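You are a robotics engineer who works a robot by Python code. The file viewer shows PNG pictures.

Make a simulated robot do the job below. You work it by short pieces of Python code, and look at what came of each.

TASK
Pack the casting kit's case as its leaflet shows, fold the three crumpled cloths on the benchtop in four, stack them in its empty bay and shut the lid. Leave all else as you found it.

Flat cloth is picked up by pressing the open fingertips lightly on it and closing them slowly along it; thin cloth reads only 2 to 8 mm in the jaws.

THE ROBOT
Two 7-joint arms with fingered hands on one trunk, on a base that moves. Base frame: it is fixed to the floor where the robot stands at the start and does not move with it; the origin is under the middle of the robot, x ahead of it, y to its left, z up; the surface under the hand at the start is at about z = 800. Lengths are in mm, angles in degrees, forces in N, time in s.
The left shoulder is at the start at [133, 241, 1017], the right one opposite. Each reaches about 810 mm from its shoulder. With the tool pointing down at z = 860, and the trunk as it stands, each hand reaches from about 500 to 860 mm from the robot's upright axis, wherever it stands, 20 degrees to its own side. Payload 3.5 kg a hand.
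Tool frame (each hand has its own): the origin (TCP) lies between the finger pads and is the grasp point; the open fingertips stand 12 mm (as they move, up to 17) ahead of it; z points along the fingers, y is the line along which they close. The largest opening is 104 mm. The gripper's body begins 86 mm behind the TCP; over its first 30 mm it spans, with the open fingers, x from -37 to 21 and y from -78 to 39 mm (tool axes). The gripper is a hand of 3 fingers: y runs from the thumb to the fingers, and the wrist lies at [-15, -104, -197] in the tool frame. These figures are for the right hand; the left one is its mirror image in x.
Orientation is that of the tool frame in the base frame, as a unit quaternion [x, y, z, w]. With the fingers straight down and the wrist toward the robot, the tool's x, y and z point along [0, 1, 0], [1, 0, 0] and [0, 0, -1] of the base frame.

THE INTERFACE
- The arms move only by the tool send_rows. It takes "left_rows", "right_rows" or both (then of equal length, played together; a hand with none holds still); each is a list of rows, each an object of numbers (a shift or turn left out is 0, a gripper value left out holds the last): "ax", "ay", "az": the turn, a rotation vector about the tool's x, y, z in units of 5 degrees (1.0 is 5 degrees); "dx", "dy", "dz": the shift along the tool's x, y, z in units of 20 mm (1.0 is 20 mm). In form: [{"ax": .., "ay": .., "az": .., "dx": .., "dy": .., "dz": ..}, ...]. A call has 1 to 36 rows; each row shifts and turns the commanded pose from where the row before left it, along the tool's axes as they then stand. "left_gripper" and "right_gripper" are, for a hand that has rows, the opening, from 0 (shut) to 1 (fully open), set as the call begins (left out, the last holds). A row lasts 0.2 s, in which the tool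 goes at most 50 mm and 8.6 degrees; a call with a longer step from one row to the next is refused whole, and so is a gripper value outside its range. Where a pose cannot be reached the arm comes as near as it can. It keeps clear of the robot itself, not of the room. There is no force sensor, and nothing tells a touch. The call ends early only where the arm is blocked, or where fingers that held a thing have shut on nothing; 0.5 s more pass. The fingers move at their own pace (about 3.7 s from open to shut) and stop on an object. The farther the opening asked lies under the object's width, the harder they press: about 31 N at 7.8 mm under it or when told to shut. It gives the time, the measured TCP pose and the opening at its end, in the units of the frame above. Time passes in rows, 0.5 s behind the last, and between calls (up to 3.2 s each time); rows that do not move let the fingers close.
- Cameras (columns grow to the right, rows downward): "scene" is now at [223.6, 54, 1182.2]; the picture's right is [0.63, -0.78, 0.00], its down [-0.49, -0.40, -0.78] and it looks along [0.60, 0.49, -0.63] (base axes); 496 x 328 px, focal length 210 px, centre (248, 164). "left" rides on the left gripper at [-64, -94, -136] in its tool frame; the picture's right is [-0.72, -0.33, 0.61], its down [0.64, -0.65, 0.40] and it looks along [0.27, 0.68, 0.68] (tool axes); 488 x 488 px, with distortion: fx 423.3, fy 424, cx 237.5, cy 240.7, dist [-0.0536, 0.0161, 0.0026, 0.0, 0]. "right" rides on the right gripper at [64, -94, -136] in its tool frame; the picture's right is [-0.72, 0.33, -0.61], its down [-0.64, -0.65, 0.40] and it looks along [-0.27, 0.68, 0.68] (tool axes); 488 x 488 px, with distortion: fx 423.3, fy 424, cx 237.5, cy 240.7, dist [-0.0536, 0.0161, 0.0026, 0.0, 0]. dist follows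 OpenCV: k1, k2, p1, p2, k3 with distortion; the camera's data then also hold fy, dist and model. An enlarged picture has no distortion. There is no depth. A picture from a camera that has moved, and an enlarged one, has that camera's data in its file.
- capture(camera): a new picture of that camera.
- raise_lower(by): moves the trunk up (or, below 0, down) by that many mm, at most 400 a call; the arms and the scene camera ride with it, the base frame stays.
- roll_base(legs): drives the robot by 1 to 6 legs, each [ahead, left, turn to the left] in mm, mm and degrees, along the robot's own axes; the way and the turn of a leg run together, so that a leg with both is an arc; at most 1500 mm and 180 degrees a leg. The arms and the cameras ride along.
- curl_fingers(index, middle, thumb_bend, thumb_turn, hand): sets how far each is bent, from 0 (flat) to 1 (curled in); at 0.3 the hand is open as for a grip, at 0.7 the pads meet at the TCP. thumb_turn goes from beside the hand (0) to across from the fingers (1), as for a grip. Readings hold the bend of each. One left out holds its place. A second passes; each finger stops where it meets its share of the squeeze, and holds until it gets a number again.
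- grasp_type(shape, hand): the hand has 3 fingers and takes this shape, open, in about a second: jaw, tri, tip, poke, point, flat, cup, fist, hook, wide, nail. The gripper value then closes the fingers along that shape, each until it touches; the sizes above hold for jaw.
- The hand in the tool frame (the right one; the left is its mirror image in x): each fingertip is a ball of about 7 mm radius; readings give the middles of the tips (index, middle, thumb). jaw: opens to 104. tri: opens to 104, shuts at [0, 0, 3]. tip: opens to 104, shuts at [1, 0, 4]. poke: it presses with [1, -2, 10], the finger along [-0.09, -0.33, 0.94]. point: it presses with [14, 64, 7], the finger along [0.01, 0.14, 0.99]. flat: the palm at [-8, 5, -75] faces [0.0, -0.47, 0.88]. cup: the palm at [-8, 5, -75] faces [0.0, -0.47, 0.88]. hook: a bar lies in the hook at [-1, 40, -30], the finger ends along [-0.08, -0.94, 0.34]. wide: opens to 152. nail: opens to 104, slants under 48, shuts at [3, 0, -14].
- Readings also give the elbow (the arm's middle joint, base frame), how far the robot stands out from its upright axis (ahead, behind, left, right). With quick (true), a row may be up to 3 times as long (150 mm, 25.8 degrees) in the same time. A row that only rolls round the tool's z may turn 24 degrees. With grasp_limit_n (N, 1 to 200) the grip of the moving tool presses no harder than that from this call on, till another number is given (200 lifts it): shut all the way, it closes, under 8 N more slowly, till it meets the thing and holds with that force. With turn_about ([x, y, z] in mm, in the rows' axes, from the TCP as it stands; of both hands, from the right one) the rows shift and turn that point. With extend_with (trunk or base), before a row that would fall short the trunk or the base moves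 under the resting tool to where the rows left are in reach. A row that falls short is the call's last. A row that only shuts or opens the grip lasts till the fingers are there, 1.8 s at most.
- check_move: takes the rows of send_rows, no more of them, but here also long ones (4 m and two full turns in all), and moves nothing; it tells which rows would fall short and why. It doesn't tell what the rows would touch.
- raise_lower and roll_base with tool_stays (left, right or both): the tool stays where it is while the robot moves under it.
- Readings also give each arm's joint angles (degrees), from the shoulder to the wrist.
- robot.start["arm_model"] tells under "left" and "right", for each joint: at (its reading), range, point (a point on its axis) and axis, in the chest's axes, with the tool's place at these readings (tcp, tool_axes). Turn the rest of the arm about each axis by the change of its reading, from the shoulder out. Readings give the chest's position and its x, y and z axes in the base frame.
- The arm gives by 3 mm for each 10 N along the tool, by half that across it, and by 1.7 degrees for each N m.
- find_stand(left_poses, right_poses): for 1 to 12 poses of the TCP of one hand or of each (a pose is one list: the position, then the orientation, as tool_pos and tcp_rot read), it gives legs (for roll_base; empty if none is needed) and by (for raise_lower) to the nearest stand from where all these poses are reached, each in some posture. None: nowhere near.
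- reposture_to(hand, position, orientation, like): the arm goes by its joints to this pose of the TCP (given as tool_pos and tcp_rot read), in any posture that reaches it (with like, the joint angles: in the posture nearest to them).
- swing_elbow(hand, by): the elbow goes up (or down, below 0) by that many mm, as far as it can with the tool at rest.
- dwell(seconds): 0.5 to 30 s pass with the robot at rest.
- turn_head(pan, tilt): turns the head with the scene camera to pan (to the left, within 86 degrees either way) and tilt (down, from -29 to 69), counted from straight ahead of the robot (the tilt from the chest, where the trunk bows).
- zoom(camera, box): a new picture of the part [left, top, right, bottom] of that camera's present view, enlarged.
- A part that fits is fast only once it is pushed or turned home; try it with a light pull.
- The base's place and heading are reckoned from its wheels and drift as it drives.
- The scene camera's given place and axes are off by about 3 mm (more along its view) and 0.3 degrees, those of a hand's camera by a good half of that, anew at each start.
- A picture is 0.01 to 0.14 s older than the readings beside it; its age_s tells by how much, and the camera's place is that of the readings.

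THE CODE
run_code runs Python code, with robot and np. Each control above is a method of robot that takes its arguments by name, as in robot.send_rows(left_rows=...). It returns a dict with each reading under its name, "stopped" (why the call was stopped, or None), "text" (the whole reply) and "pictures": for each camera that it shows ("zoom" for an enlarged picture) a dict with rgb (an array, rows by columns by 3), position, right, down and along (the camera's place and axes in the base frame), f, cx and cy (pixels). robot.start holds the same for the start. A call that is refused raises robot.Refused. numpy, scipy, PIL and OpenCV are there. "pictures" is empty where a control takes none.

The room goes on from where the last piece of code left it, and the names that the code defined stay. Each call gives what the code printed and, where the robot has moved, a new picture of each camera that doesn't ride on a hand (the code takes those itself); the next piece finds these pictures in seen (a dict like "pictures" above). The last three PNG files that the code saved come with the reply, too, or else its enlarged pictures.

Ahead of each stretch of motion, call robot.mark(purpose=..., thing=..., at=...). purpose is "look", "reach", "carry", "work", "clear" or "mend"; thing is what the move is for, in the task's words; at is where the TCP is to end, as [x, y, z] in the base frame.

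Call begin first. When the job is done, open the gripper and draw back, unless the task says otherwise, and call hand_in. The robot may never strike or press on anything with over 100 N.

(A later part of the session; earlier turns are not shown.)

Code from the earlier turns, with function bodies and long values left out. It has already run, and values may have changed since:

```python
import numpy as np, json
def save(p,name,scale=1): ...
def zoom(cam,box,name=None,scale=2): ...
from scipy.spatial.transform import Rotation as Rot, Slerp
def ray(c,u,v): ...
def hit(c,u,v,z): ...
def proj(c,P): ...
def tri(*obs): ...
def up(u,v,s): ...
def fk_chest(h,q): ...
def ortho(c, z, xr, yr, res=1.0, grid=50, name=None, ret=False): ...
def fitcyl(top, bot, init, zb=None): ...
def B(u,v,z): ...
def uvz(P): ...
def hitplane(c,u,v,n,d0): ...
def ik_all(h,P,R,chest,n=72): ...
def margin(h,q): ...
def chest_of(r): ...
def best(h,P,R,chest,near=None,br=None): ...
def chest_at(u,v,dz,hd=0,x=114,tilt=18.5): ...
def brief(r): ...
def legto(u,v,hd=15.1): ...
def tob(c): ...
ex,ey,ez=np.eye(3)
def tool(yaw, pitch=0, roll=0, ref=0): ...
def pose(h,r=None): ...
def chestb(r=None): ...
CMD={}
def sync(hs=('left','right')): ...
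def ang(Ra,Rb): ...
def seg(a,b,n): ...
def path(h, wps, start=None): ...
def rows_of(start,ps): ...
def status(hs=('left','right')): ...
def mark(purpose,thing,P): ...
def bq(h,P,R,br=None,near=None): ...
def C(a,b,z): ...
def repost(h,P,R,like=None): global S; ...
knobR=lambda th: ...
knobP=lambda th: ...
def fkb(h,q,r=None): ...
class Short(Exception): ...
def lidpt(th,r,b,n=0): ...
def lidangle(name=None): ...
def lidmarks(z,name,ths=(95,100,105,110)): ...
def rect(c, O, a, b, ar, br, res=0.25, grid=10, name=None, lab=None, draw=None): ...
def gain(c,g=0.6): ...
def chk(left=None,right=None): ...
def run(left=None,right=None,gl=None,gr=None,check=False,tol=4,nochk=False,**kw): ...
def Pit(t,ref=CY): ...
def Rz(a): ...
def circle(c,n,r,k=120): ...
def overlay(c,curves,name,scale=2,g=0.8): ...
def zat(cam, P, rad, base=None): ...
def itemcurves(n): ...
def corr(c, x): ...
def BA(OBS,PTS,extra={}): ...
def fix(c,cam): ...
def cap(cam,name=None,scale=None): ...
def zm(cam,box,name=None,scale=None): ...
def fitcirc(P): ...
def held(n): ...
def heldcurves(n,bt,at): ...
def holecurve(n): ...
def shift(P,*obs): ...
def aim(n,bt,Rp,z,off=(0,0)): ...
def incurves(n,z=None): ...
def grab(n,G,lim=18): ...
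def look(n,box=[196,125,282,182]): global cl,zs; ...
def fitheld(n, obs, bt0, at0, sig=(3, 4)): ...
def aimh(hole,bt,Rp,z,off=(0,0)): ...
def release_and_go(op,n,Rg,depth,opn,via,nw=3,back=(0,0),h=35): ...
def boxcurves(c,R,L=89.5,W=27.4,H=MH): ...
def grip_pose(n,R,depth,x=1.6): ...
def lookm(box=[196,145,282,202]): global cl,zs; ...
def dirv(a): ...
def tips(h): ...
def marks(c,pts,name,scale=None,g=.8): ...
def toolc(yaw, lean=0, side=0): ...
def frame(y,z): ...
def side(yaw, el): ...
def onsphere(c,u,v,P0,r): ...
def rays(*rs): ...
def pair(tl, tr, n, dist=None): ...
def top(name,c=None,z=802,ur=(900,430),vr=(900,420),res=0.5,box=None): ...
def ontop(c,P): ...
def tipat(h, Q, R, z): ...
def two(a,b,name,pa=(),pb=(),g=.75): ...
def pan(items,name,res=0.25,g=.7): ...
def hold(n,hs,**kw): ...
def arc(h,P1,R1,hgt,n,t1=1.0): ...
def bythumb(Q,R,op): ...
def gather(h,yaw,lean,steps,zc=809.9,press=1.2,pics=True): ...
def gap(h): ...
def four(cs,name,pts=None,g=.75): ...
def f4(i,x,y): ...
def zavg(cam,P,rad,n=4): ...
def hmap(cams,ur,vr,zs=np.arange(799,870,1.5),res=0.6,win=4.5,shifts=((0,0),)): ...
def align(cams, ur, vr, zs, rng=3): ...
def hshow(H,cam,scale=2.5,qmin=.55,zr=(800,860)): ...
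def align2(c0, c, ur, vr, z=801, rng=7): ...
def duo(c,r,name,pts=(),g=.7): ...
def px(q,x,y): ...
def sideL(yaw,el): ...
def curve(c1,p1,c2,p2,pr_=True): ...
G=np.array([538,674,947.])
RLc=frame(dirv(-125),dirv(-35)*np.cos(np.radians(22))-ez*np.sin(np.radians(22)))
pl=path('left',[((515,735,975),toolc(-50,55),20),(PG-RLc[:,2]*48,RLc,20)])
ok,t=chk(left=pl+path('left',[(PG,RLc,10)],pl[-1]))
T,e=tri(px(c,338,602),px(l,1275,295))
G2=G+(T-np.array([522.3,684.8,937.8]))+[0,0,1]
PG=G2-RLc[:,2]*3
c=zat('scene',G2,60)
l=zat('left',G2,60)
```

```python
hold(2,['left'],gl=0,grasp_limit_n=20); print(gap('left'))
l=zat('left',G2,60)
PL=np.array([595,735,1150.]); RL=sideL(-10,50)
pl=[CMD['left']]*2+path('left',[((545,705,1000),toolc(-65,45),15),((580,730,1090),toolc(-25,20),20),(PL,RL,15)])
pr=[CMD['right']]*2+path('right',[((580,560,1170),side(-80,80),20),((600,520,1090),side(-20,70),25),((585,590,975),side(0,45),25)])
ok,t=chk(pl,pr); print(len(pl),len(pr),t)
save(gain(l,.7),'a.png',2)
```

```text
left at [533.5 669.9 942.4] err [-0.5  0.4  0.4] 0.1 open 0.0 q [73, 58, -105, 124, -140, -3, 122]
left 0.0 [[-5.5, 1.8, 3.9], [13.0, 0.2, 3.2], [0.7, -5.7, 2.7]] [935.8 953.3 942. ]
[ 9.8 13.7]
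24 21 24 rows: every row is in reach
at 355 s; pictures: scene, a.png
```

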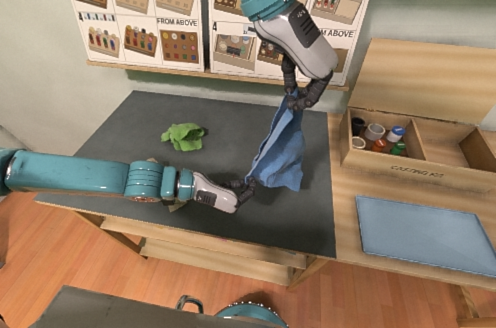

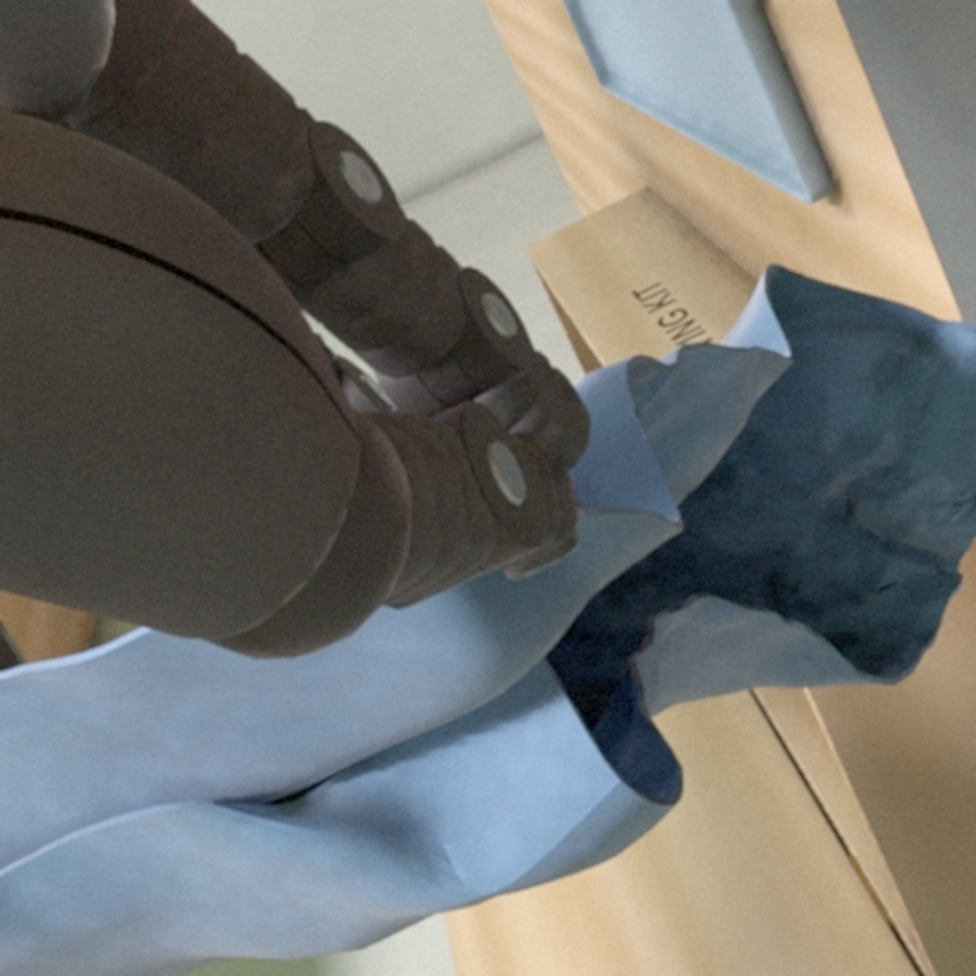

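```python
mark('work','blue cloth',PL)
pl=[CMD['left']]*3+path('left',[((545,705,1000),toolc(-65,45),15),((580,730,1090),toolc(-25,20),20),(PL,RL,15)])
pr=[CMD['right']]*2+path('right',[((580,560,1170),side(-80,80),20),((600,520,1090),side(-20,70),25),((585,600,970),side(0,45),20,12)])
run(pl,pr,gr=40)
c=zat('scene',np.array([595,700,990]),160); save(gain(c,.75),'a.png',3); save(gain(cap('right'),.75),'b.png',2)
```

```text
left at [ 593.8  735.4 1150.7] err [-1.2  0.4  0.7] 0.2 open 0.0 q [145, 55, -135, 120, 108, -24, 58]
right at [584.9 600.  970.4] err [-0.1  0.   0.4] 0.2 open 40.3 q [98, 39, -118, 123, 12, -39, 144]
at 364 s; pictures: scene, a.png, b.png
```

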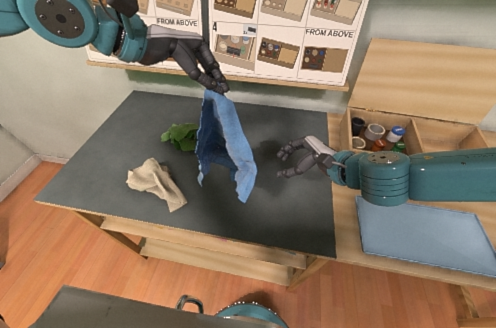

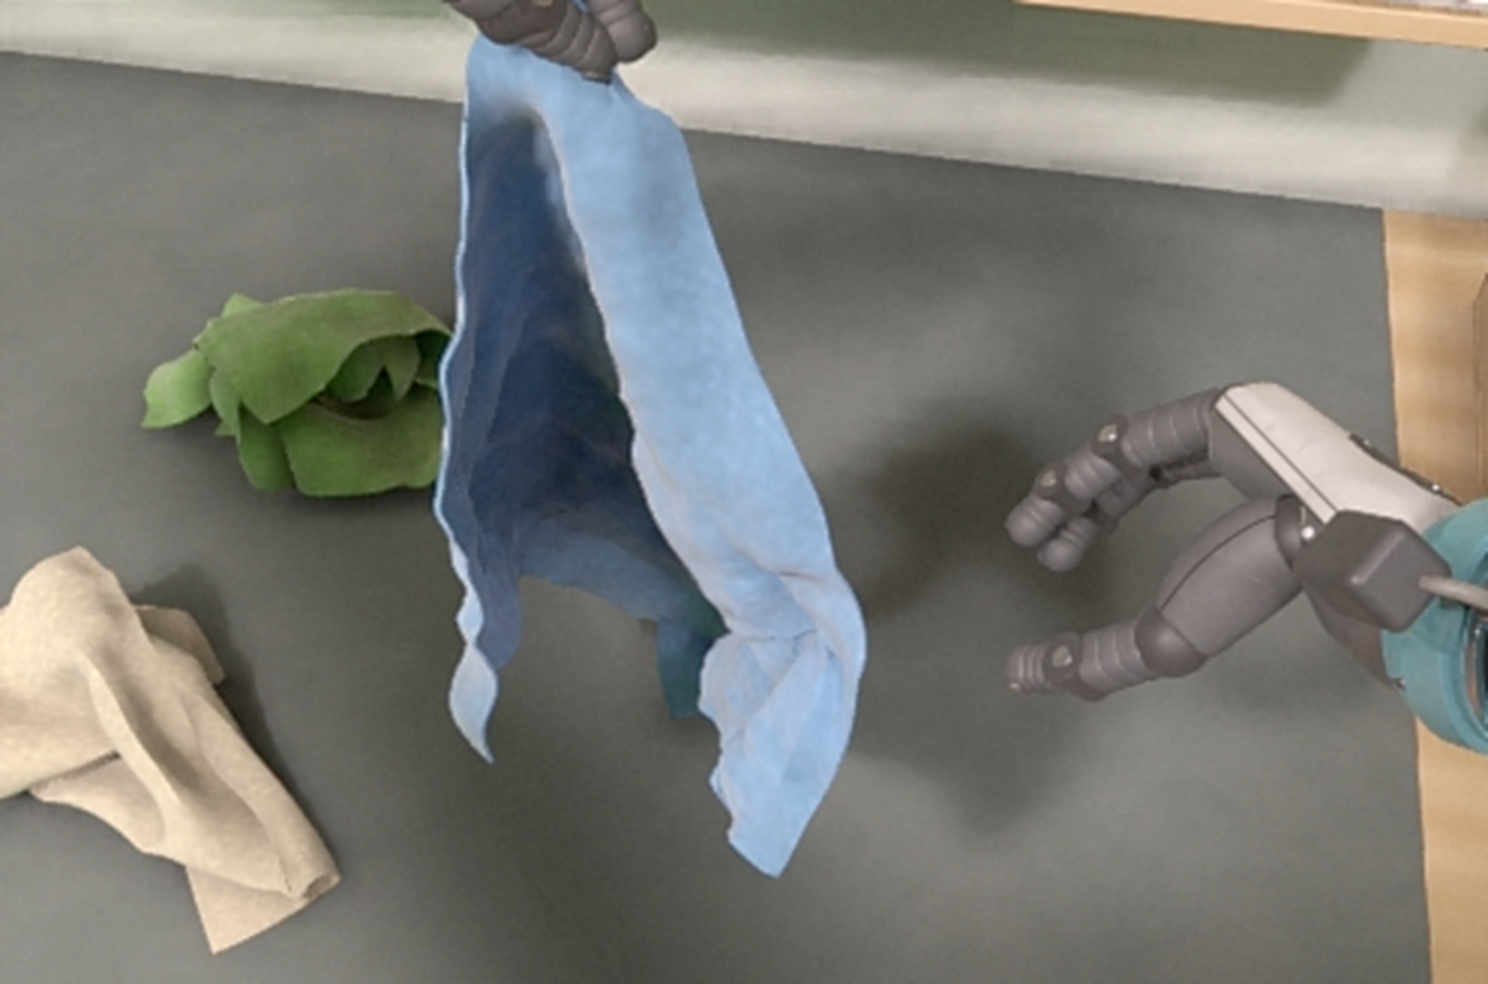

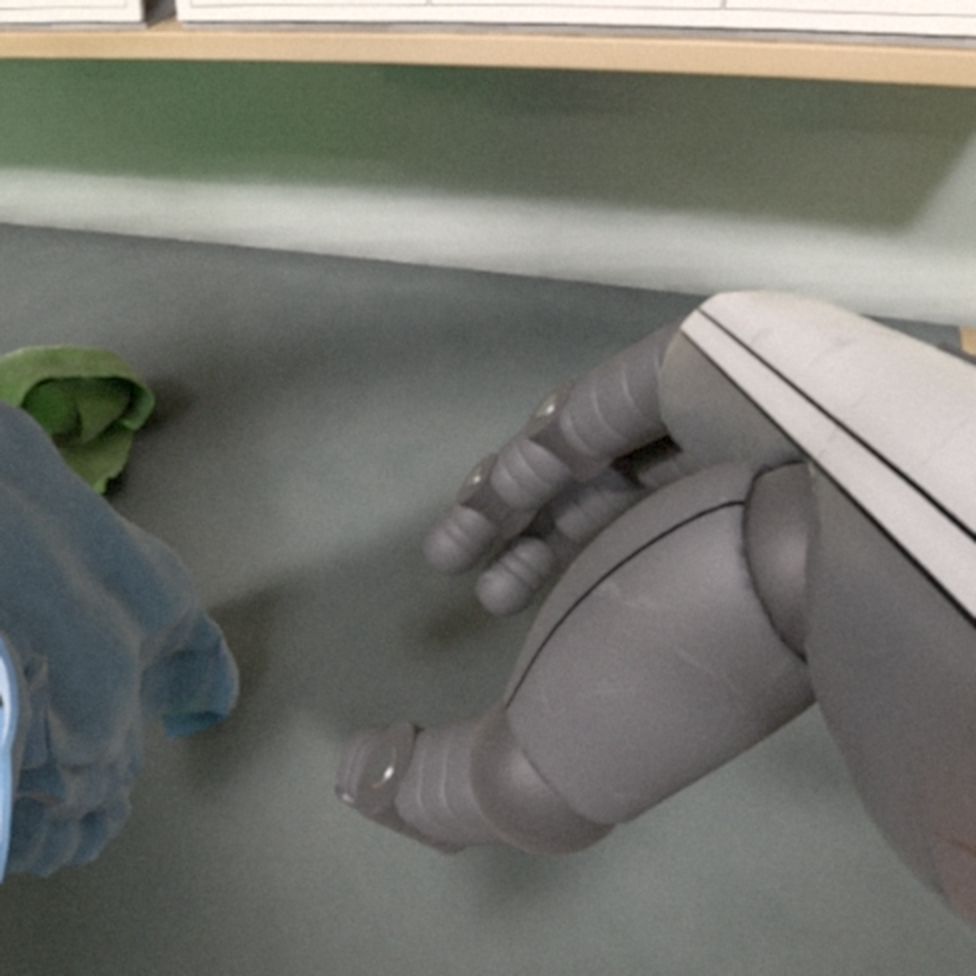

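```python
mark('reach','blue cloth',(525,615,945))
run(right=path('right',[((520,612,945),side(0,40),18)]))
c=zat('scene',np.array([535,675,930]),75); r=zat('right',np.array([530,670,930]),85); duo(c,r,'a.png')
```

```text
right at [519.5 612.3 945.9] err [-0.5  0.3  0.9] 0.3 open 40.3 q [82, 43, -113, 132, -3, -48, 147]
at 368 s; pictures: scene, a.png
```

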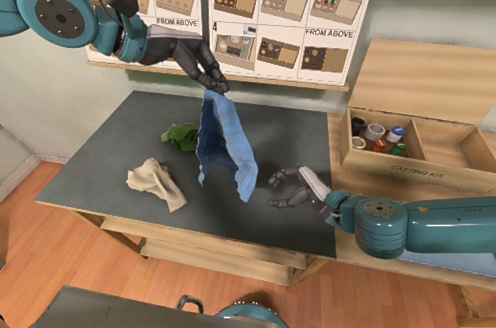

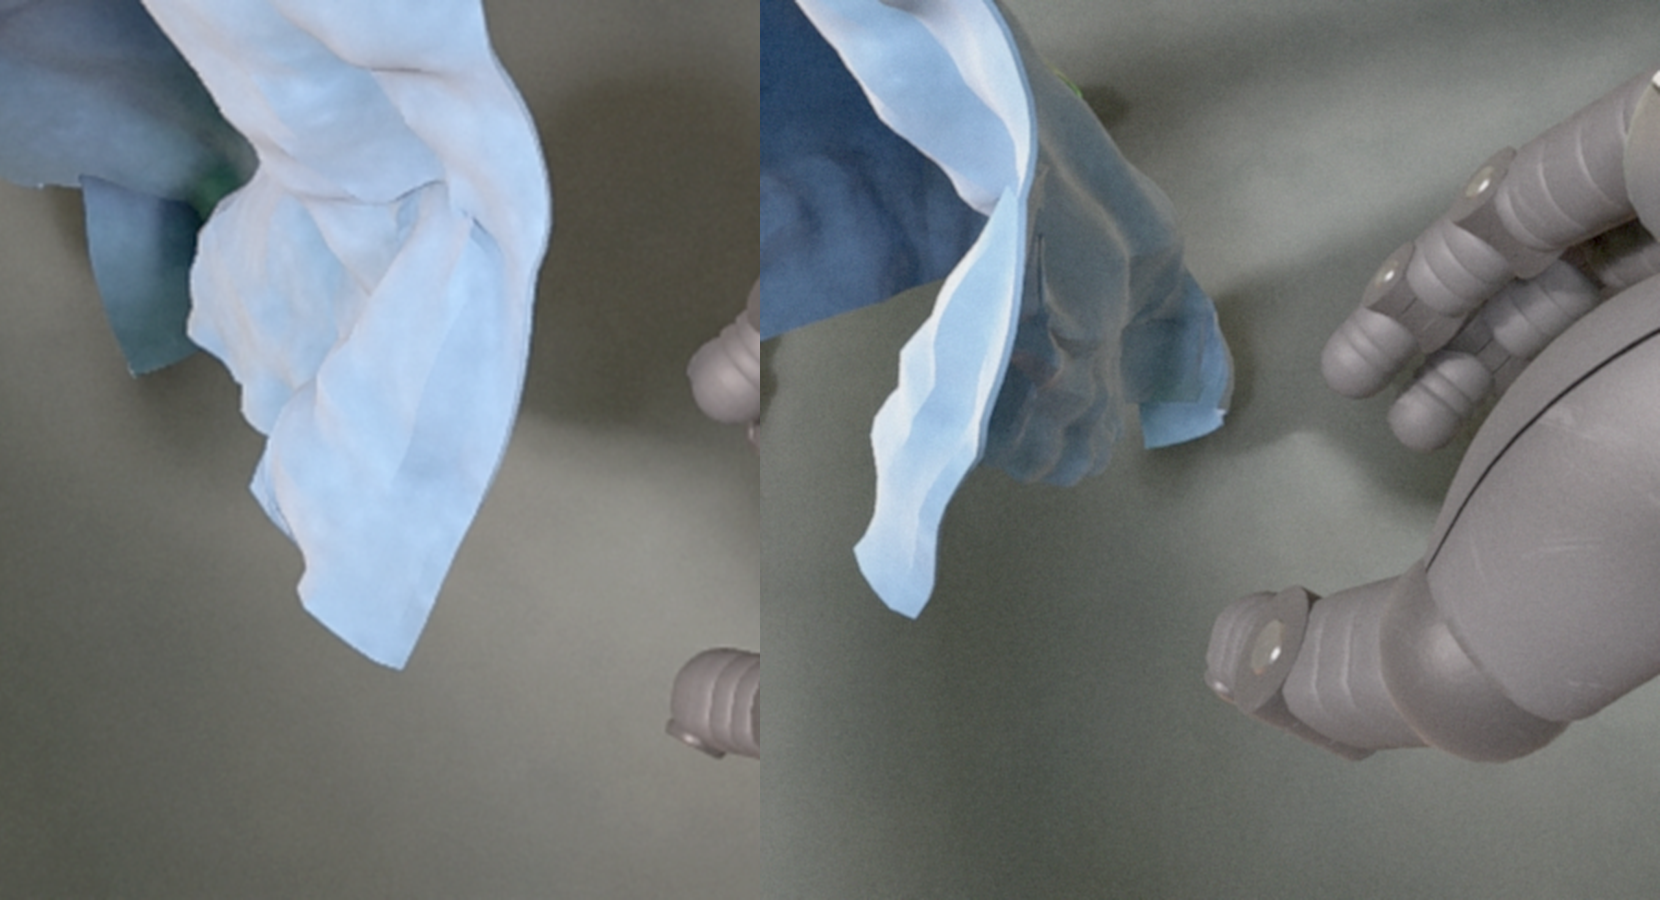

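```python
print(tri(px(c,402,668),px(r,915,618)), tri(px(c,300,597),px(r,855,548)))
E1=curve(c,[(440,590),(480,500),(520,400),(535,280),(548,180)],r,[(915,618),(935,570),(945,510),(982,450),(1015,340),(1030,200),(1030,90),(995,0)])
```

```text
(array([479.68, 663.78, 952.77]), [0.6, 0.6]) (array([487.65, 680.93, 954.29]), [1.0, 1.0])
(440, 590) [488.2 659.5 964. ] 0.0 [942. 526.]
(480, 500) [499.4 655.3 972.5] 0.0 [987. 432.]
(520, 400) [509.6 651.2 985.4] 0.0 [1017.  322.]
(535, 280) [521.9 651.2 998.8] 0.0 [1030.  195.]
(548, 180) [ 529.8  650.9 1012.9] 0.0 [1026.   79.]
at 368 s; pictures: none, as the robot has not moved
```

```python
G=np.array([497,673,965.]); Rr=frame((0.85,-0.33,-0.42),(0.30,0.93,-0.16)); PG=G-Rr[:,2]*3; mark('reach','blue cloth',PG)
pr=path('right',[(PG-Rr[:,2]*42,Rr,15)]); ok,t=chk(right=pr+path('right',[(PG,Rr,10)],pr[-1])); print(t)
if ok:
    run(right=pr)
    c=zat('scene',G,55); r=zat('right',G,55); duo(c,r,'a.png',[G,(479.7,663.8,952.8)])
```

```text
11 rows: every row is in reach
right at [483.5 630.5 972.9] err [ 0.2 -0.2  0.6] 0.6 open 40.3 q [35, 39, -81, 139, -22, -63, 167]
at 370 s; pictures: scene, a.png
```

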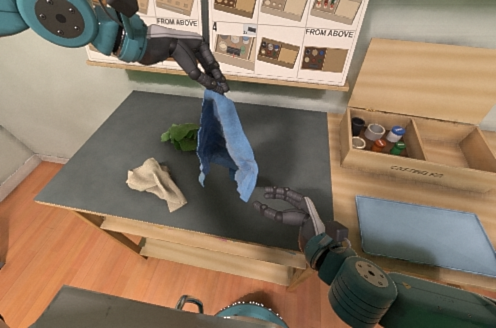

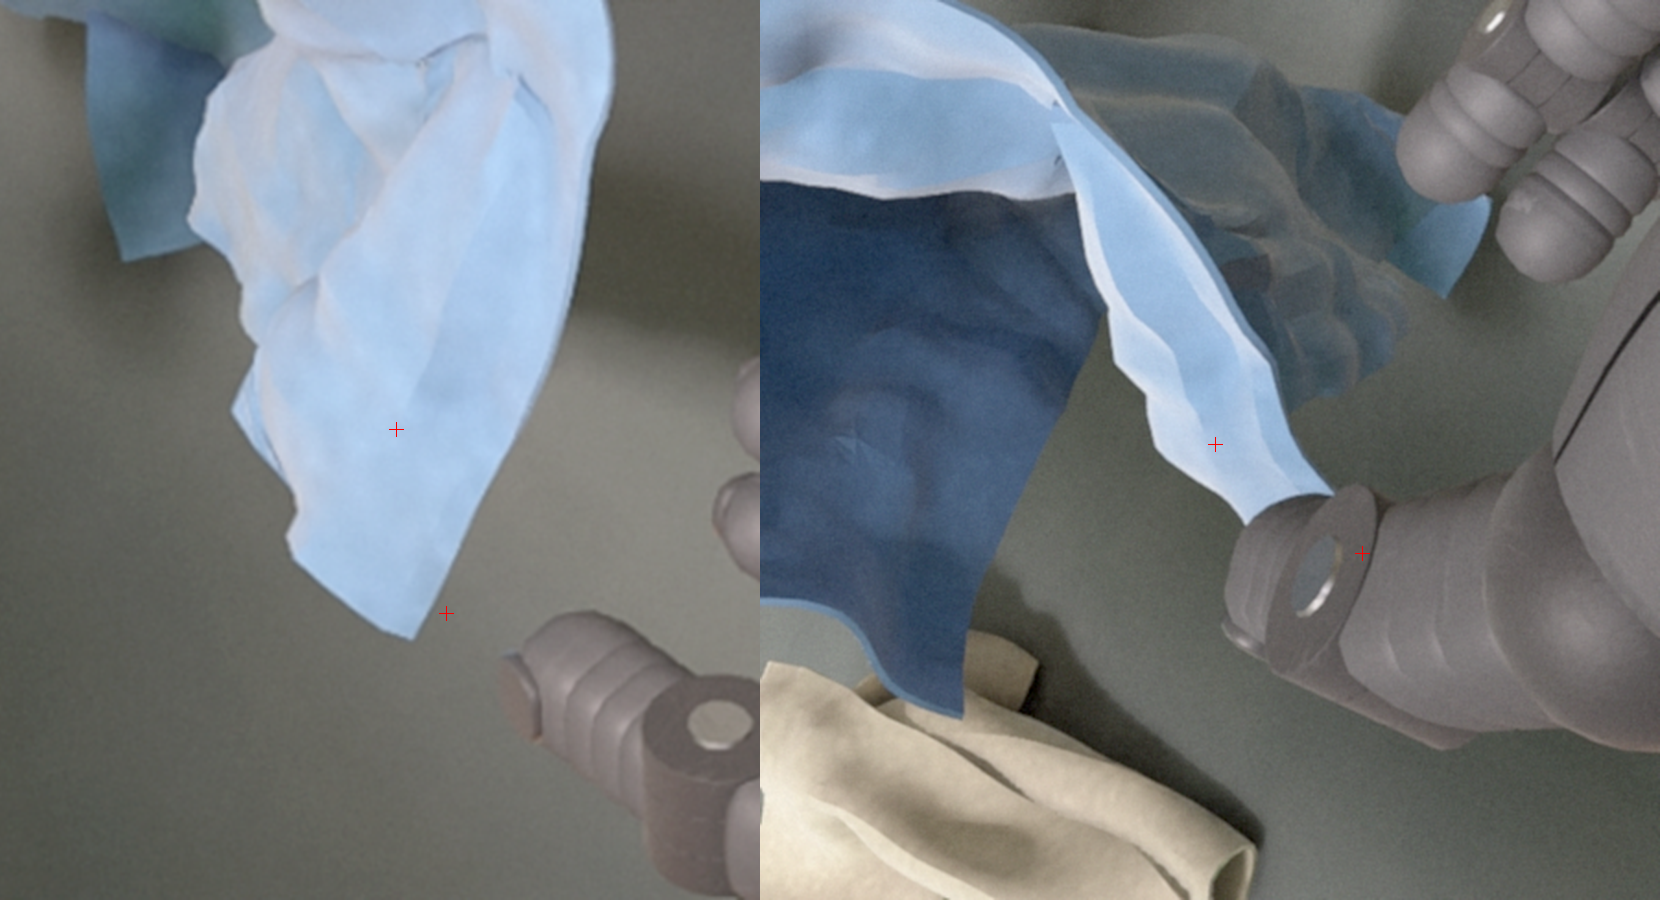

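```python
G=np.array([495,677,965.]); PG=G-Rr[:,2]*3
run(right=path('right',[(PG,Rr,11)]))
c=zat('scene',G,55); r=zat('right',G,55); duo(c,r,'a.png',[G])
hold(2,['right'],gr=0,grasp_limit_n=20); print(gap('right'))
c=zat('scene',G,55); r=zat('right',G,55); duo(c,r,'b.png')
```

```text
right at [494.  674.5 965.7] err [-0.1  0.3  0.2] 0.3 open 40.3 q [28, 28, -74, 132, -21, -62, 158]
right at [494.  674.4 966.1] err [-0.1  0.2  0.6] 0.3 open 0.0 q [28, 28, -74, 132, -21, -62, 158]
right 0.0 [[4.9, 2.1, 3.8], [-11.2, 1.6, 4.1], [-0.6, -11.2, 4.3]] [969.  954.8 969.6]
[14.4 16.6]
at 377 s; pictures: scene, a.png, b.png
```

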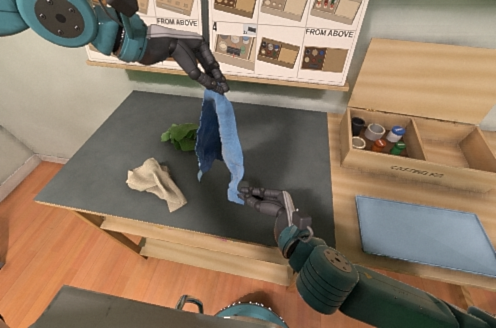

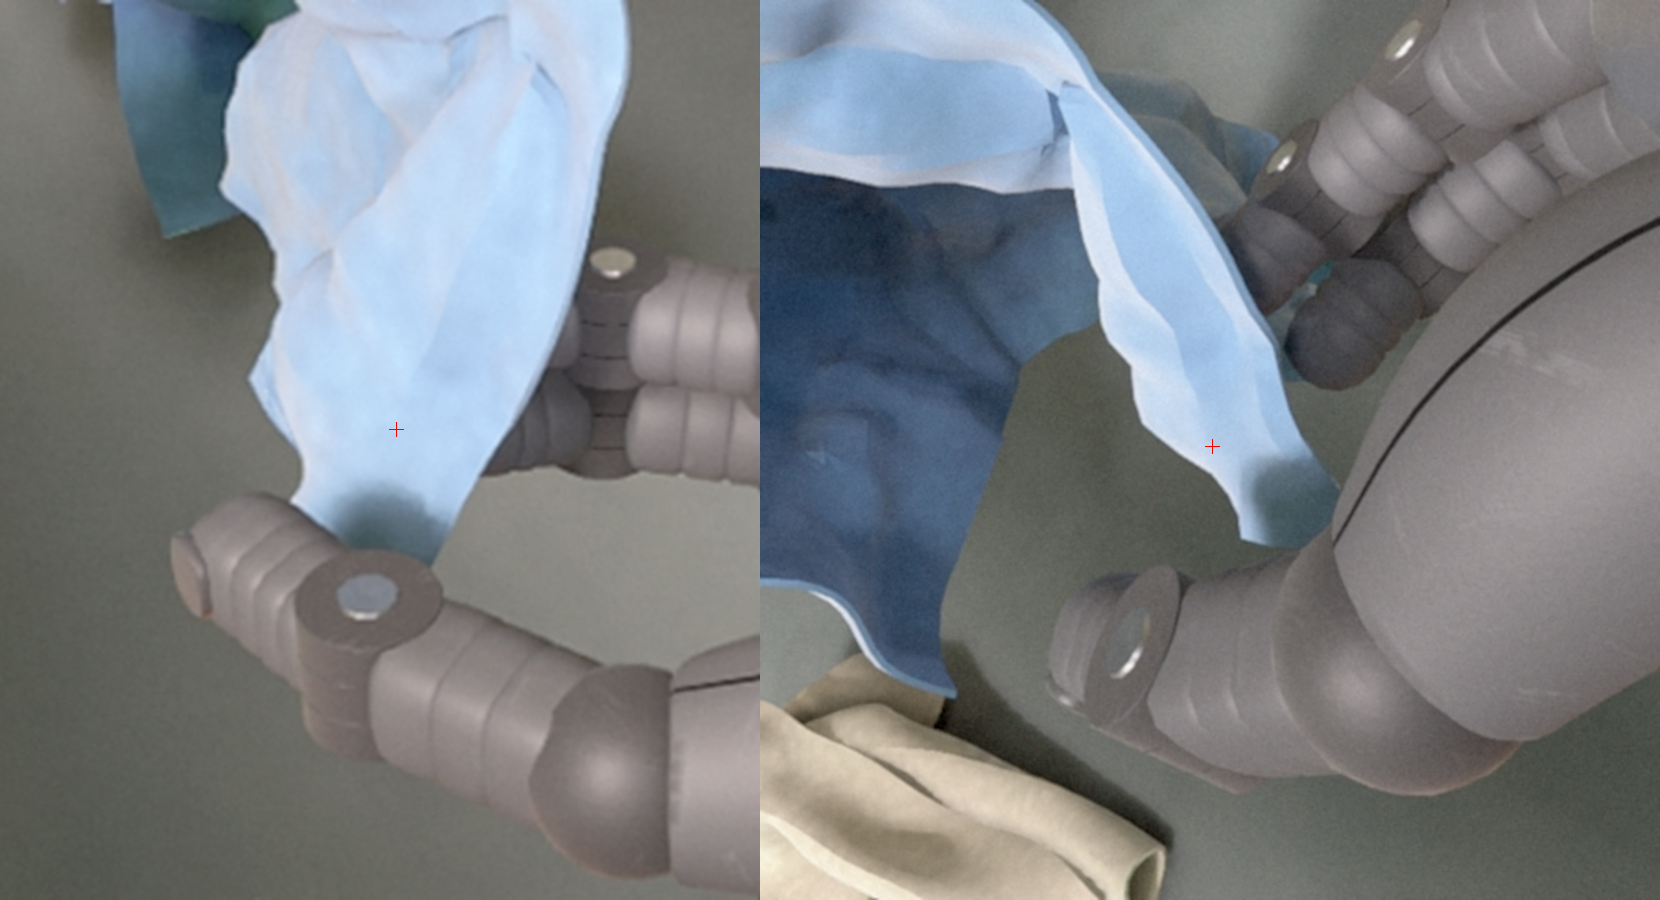

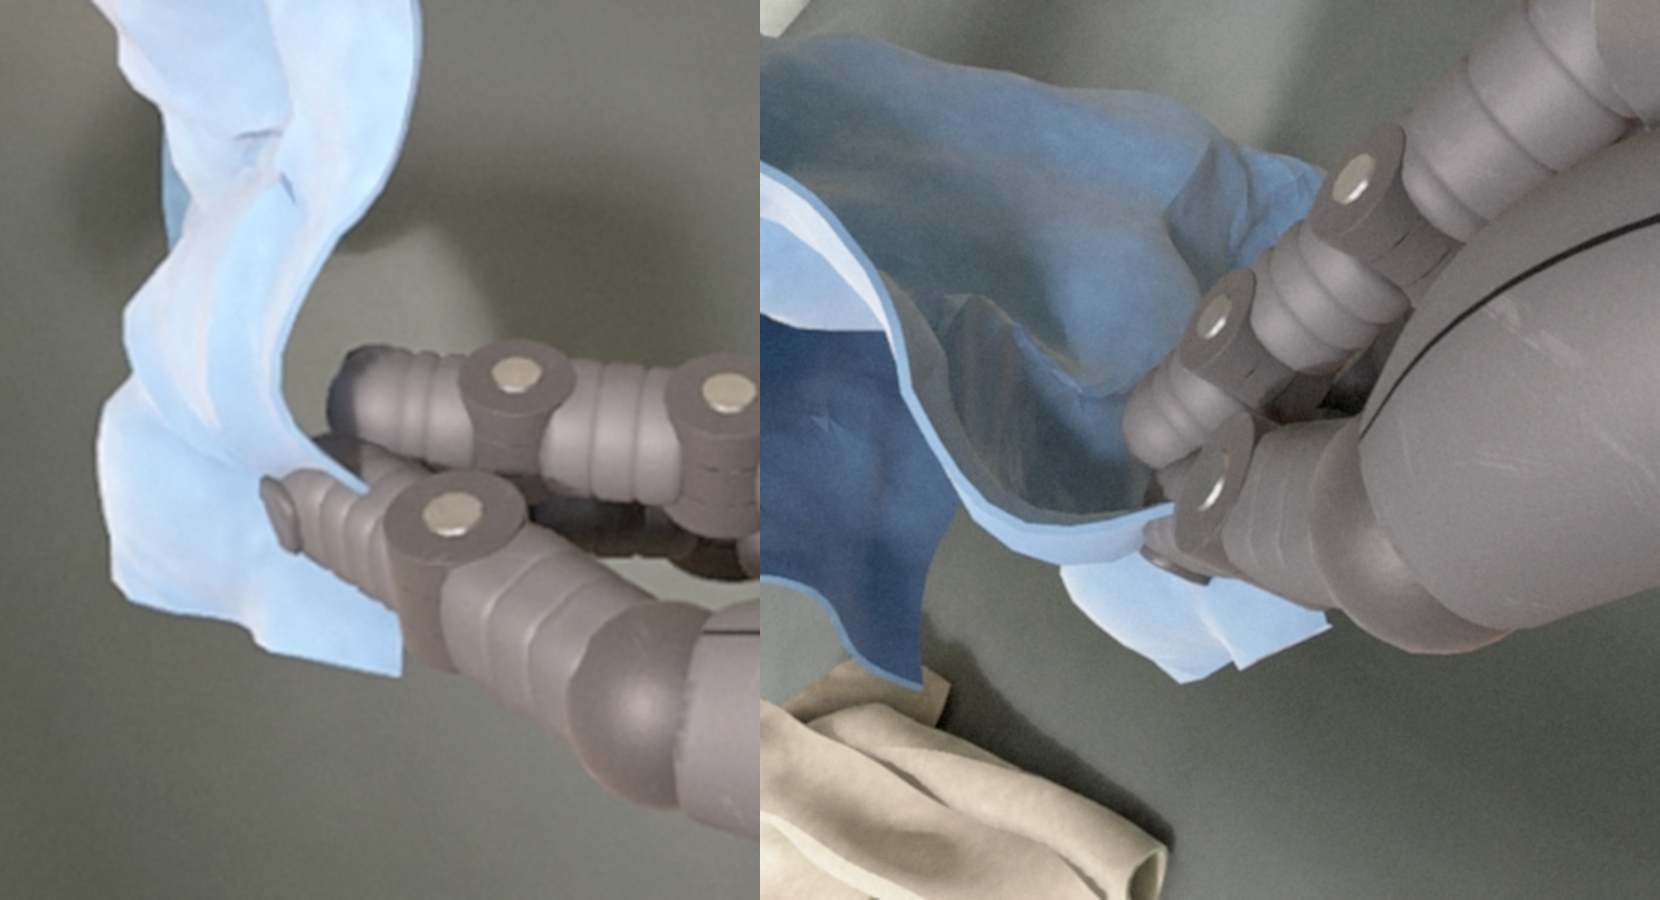

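```python
def ln(R,a): return R@Rot.from_euler('x',-a,degrees=True).as_matrix()
TL=np.array([690,775,1130.]); TR=np.array([690,545,1130.]); mark('work','blue cloth',TR)
pl,pr=pair((TL,ln(sideL(-5,55),15)),(TR,toolc(8,20,0)),16)
print([round(np.linalg.norm(a[0]-b[0])) for a,b in zip(pl,pr)])
run(pl,pr); print(gap('left'),gap('right'))
c=zat('scene',np.array([690,660,1000]),170); save(gain(c,.75),'a.png',3); two(cap('left'),cap('right'),'b.png')
```

```text
[216, 213, 211, 208, 206, 205, 204, 204, 204, 205, 206, 208, 211, 213, 220, 230]
left at [ 688.7  772.4 1130.1] err [-1.3 -2.6  0.1] 0.3 open 0.0 q [126, 57, -120, 114, 58, -29, 94]
right at [ 688.   547.6 1131.2] err [-2.   2.6  1.2] 0.4 open 0.0 q [92, 30, -73, 112, 38, -85, 69]
[ 9.5 12.7] [10.4 11.2]
at 383 s; pictures: scene, a.png, b.png
```

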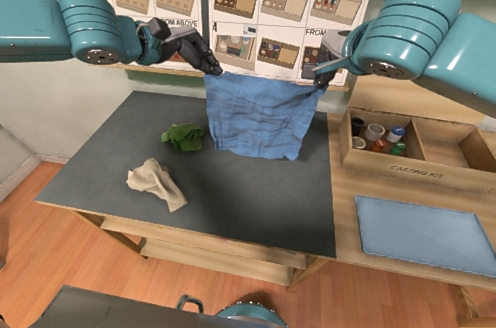

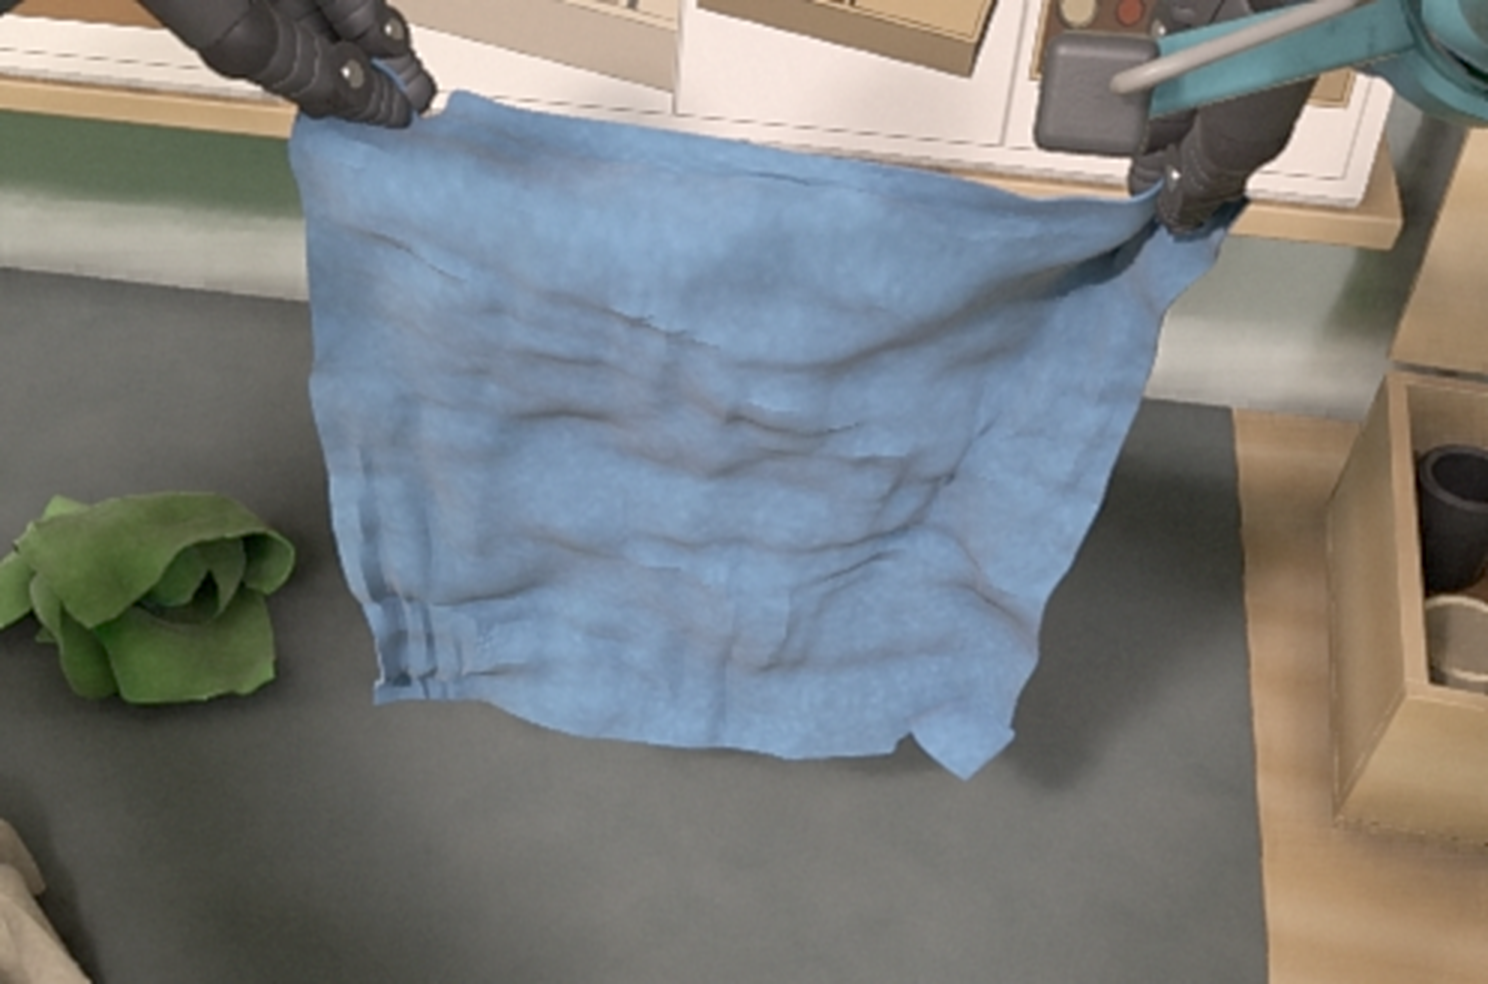

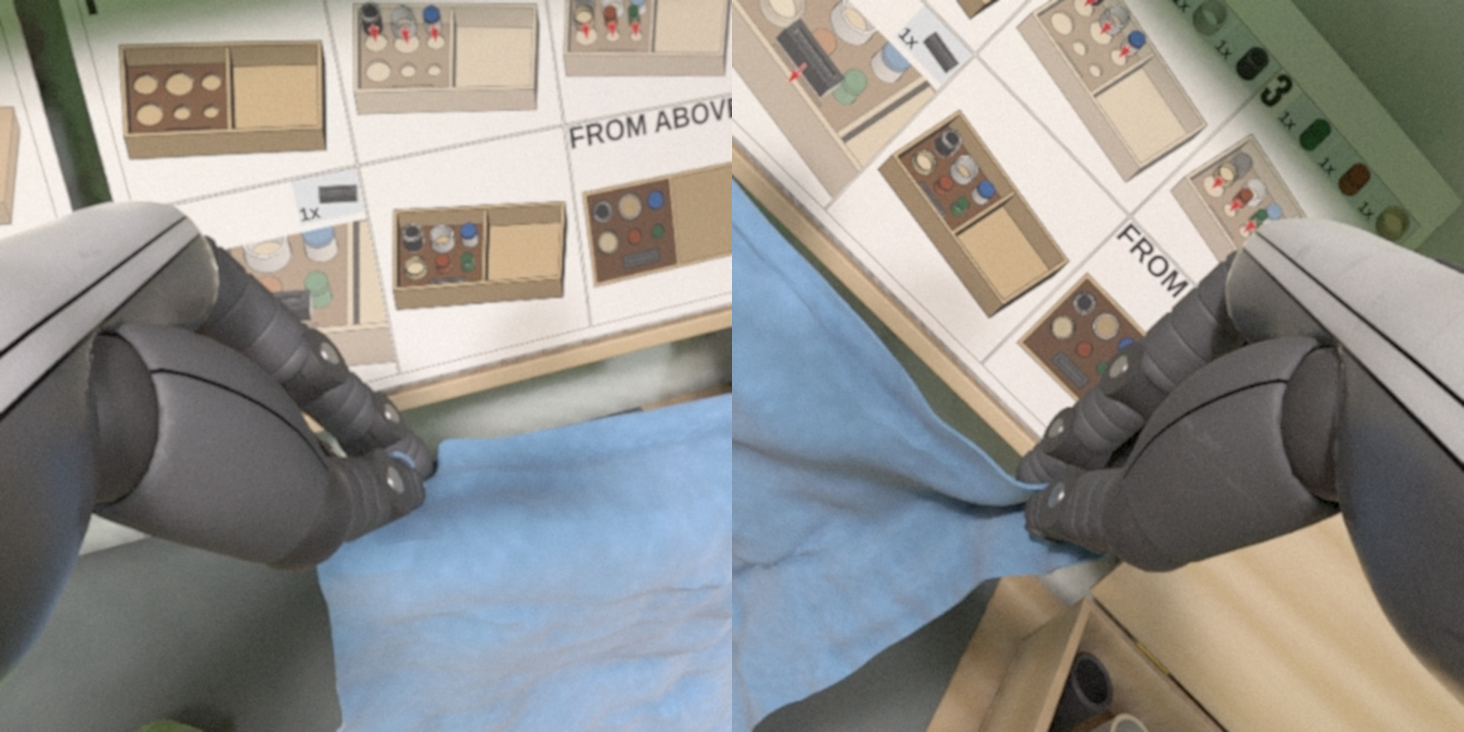

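```python
W=221; v0=650
def both(u,z,W,v0,RL_,RR_,yaw=0): 
    e=dirv(yaw+90); m=np.array([u,v0,z],float); return (m+e*W/2,RL_),(m-e*W/2,RR_)
def two_path(wps):
    pl=[];pr=[];a=CMD['left'];b=CMD['right']
    for (tl,tr),n in wps:
        pl+=seg(a,tl,n); pr+=seg(b,tr,n); a=pl[-1]; b=pr[-1]
    return pl,pr
RL0=ln(sideL(-5,55),15); RR0=toolc(8,20); RL1=ln(sideL(-8,58),5); RR1=toolc(12,8)
wps=[(both(760,1100,W,v0+4,RL0,RR0),4),(both(808,1065,W,v0,RL0,RR0),4),(both(805,1030,W,v0,RL0,RR0),4),(both(760,1008,W,v0,RL0,RR0),3),(both(690,975,W,v0,RL0,RR0),4),(both(600,915,W,v0,RL1,RR1),5),(both(520,860,W,v0,RL1,RR1),5),(both(472,838,W,v0,RL1,RR1),3)]
pl,pr=two_path(wps); mark('work','blue cloth',pr[-1][0])
run(pl,pr); print(gap('left'),gap('right'))
c1=top('b.png',box=[175,95,335,240],ur=(860,440),vr=(880,420),res=0.45)
two(cap('left'),cap('right'),'a.png')
```

```text
left at [472.3 758.9 837.9] err [ 0.3 -1.6 -0.1] 0.6 open 0.0 q [51, 68, -98, 130, -14, -35, 118]
right at [471.1 540.3 838.4] err [-0.9  0.8  0.4] 0.6 open 0.0 q [52, 35, -98, 132, -4, -89, 88]
[ 8.2 12.7] [10.7 11.1]
at 390 s; pictures: scene, b.png, a.png
```

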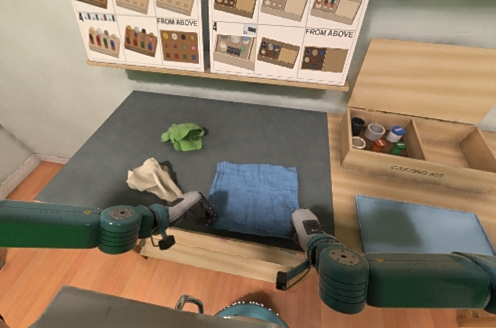

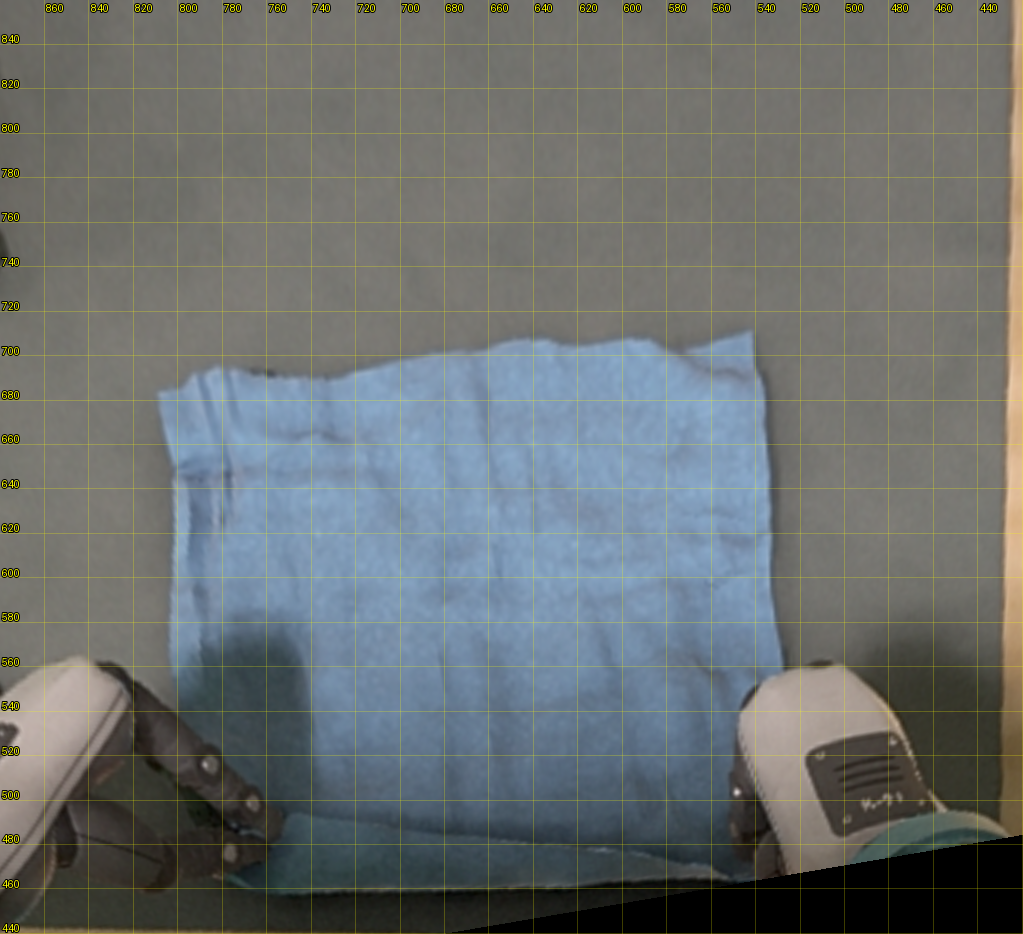

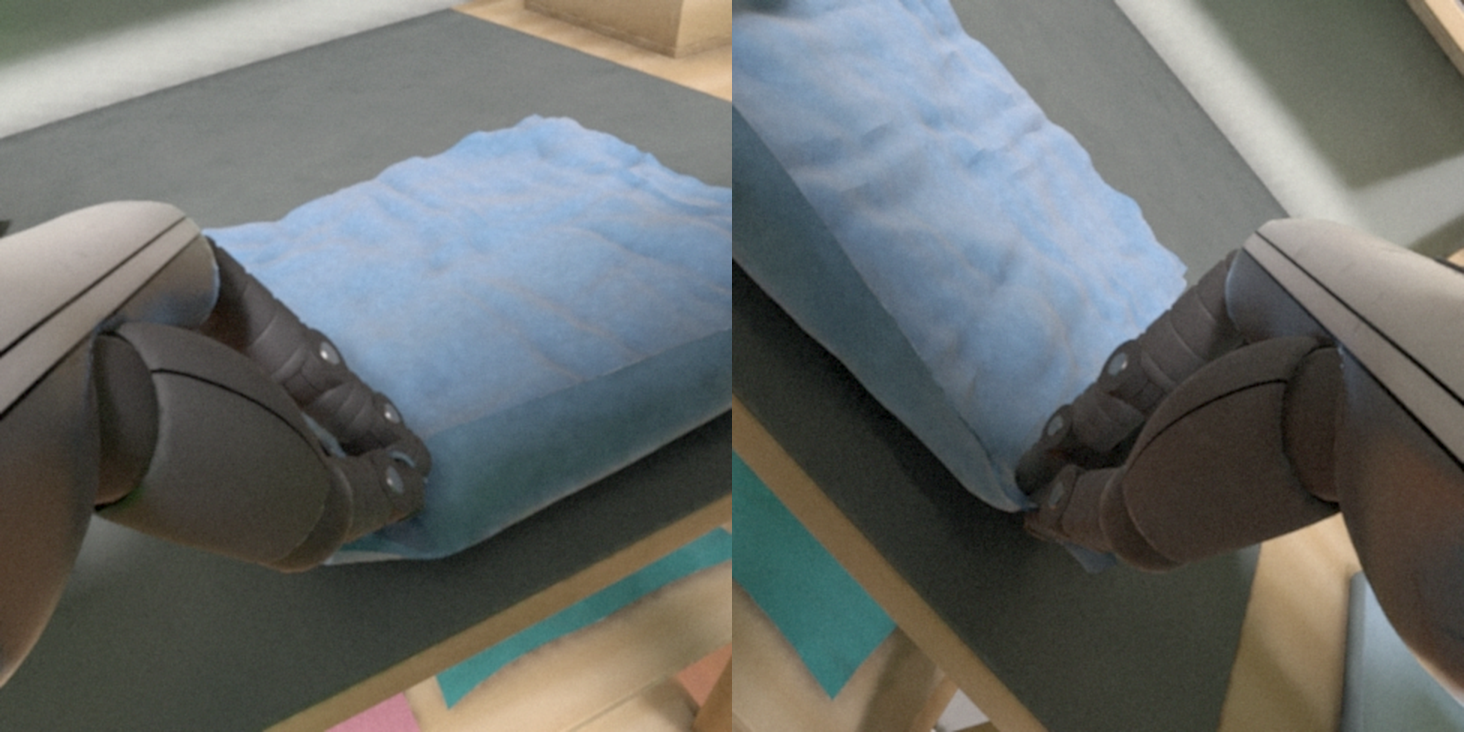

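```python
TA=np.array([678,764,820.]); TB=np.array([697,546,819.]); mark('work','blue cloth',TB)
RLf=ln(sideL(2,60),-4); RRf=toolc(10,-4)
pl=arc('left',TA,RLf,66,14); pr=arc('right',TB,RRf,68,14)
run(pl,pr); print(gap('left'),gap('right'))
c1=top('b.png',box=[190,120,330,225],ur=(800,500),vr=(860,480),res=0.3)
two(cap('left'),cap('right'),'a.png')
```

```text
left at [678.2 763.3 820.1] err [ 0.2 -0.7  0.1] 0.4 open 0.0 q [79, 43, -110, 87, 43, -18, 90]
right at [696.  546.  820.2] err [-1.  -0.   1.2] 0.3 open 0.0 q [68, 20, -84, 77, 36, -60, 58]
[ 9.  12.7] [ 9.5 11.1]
at 393 s; pictures: scene, b.png, a.png
```

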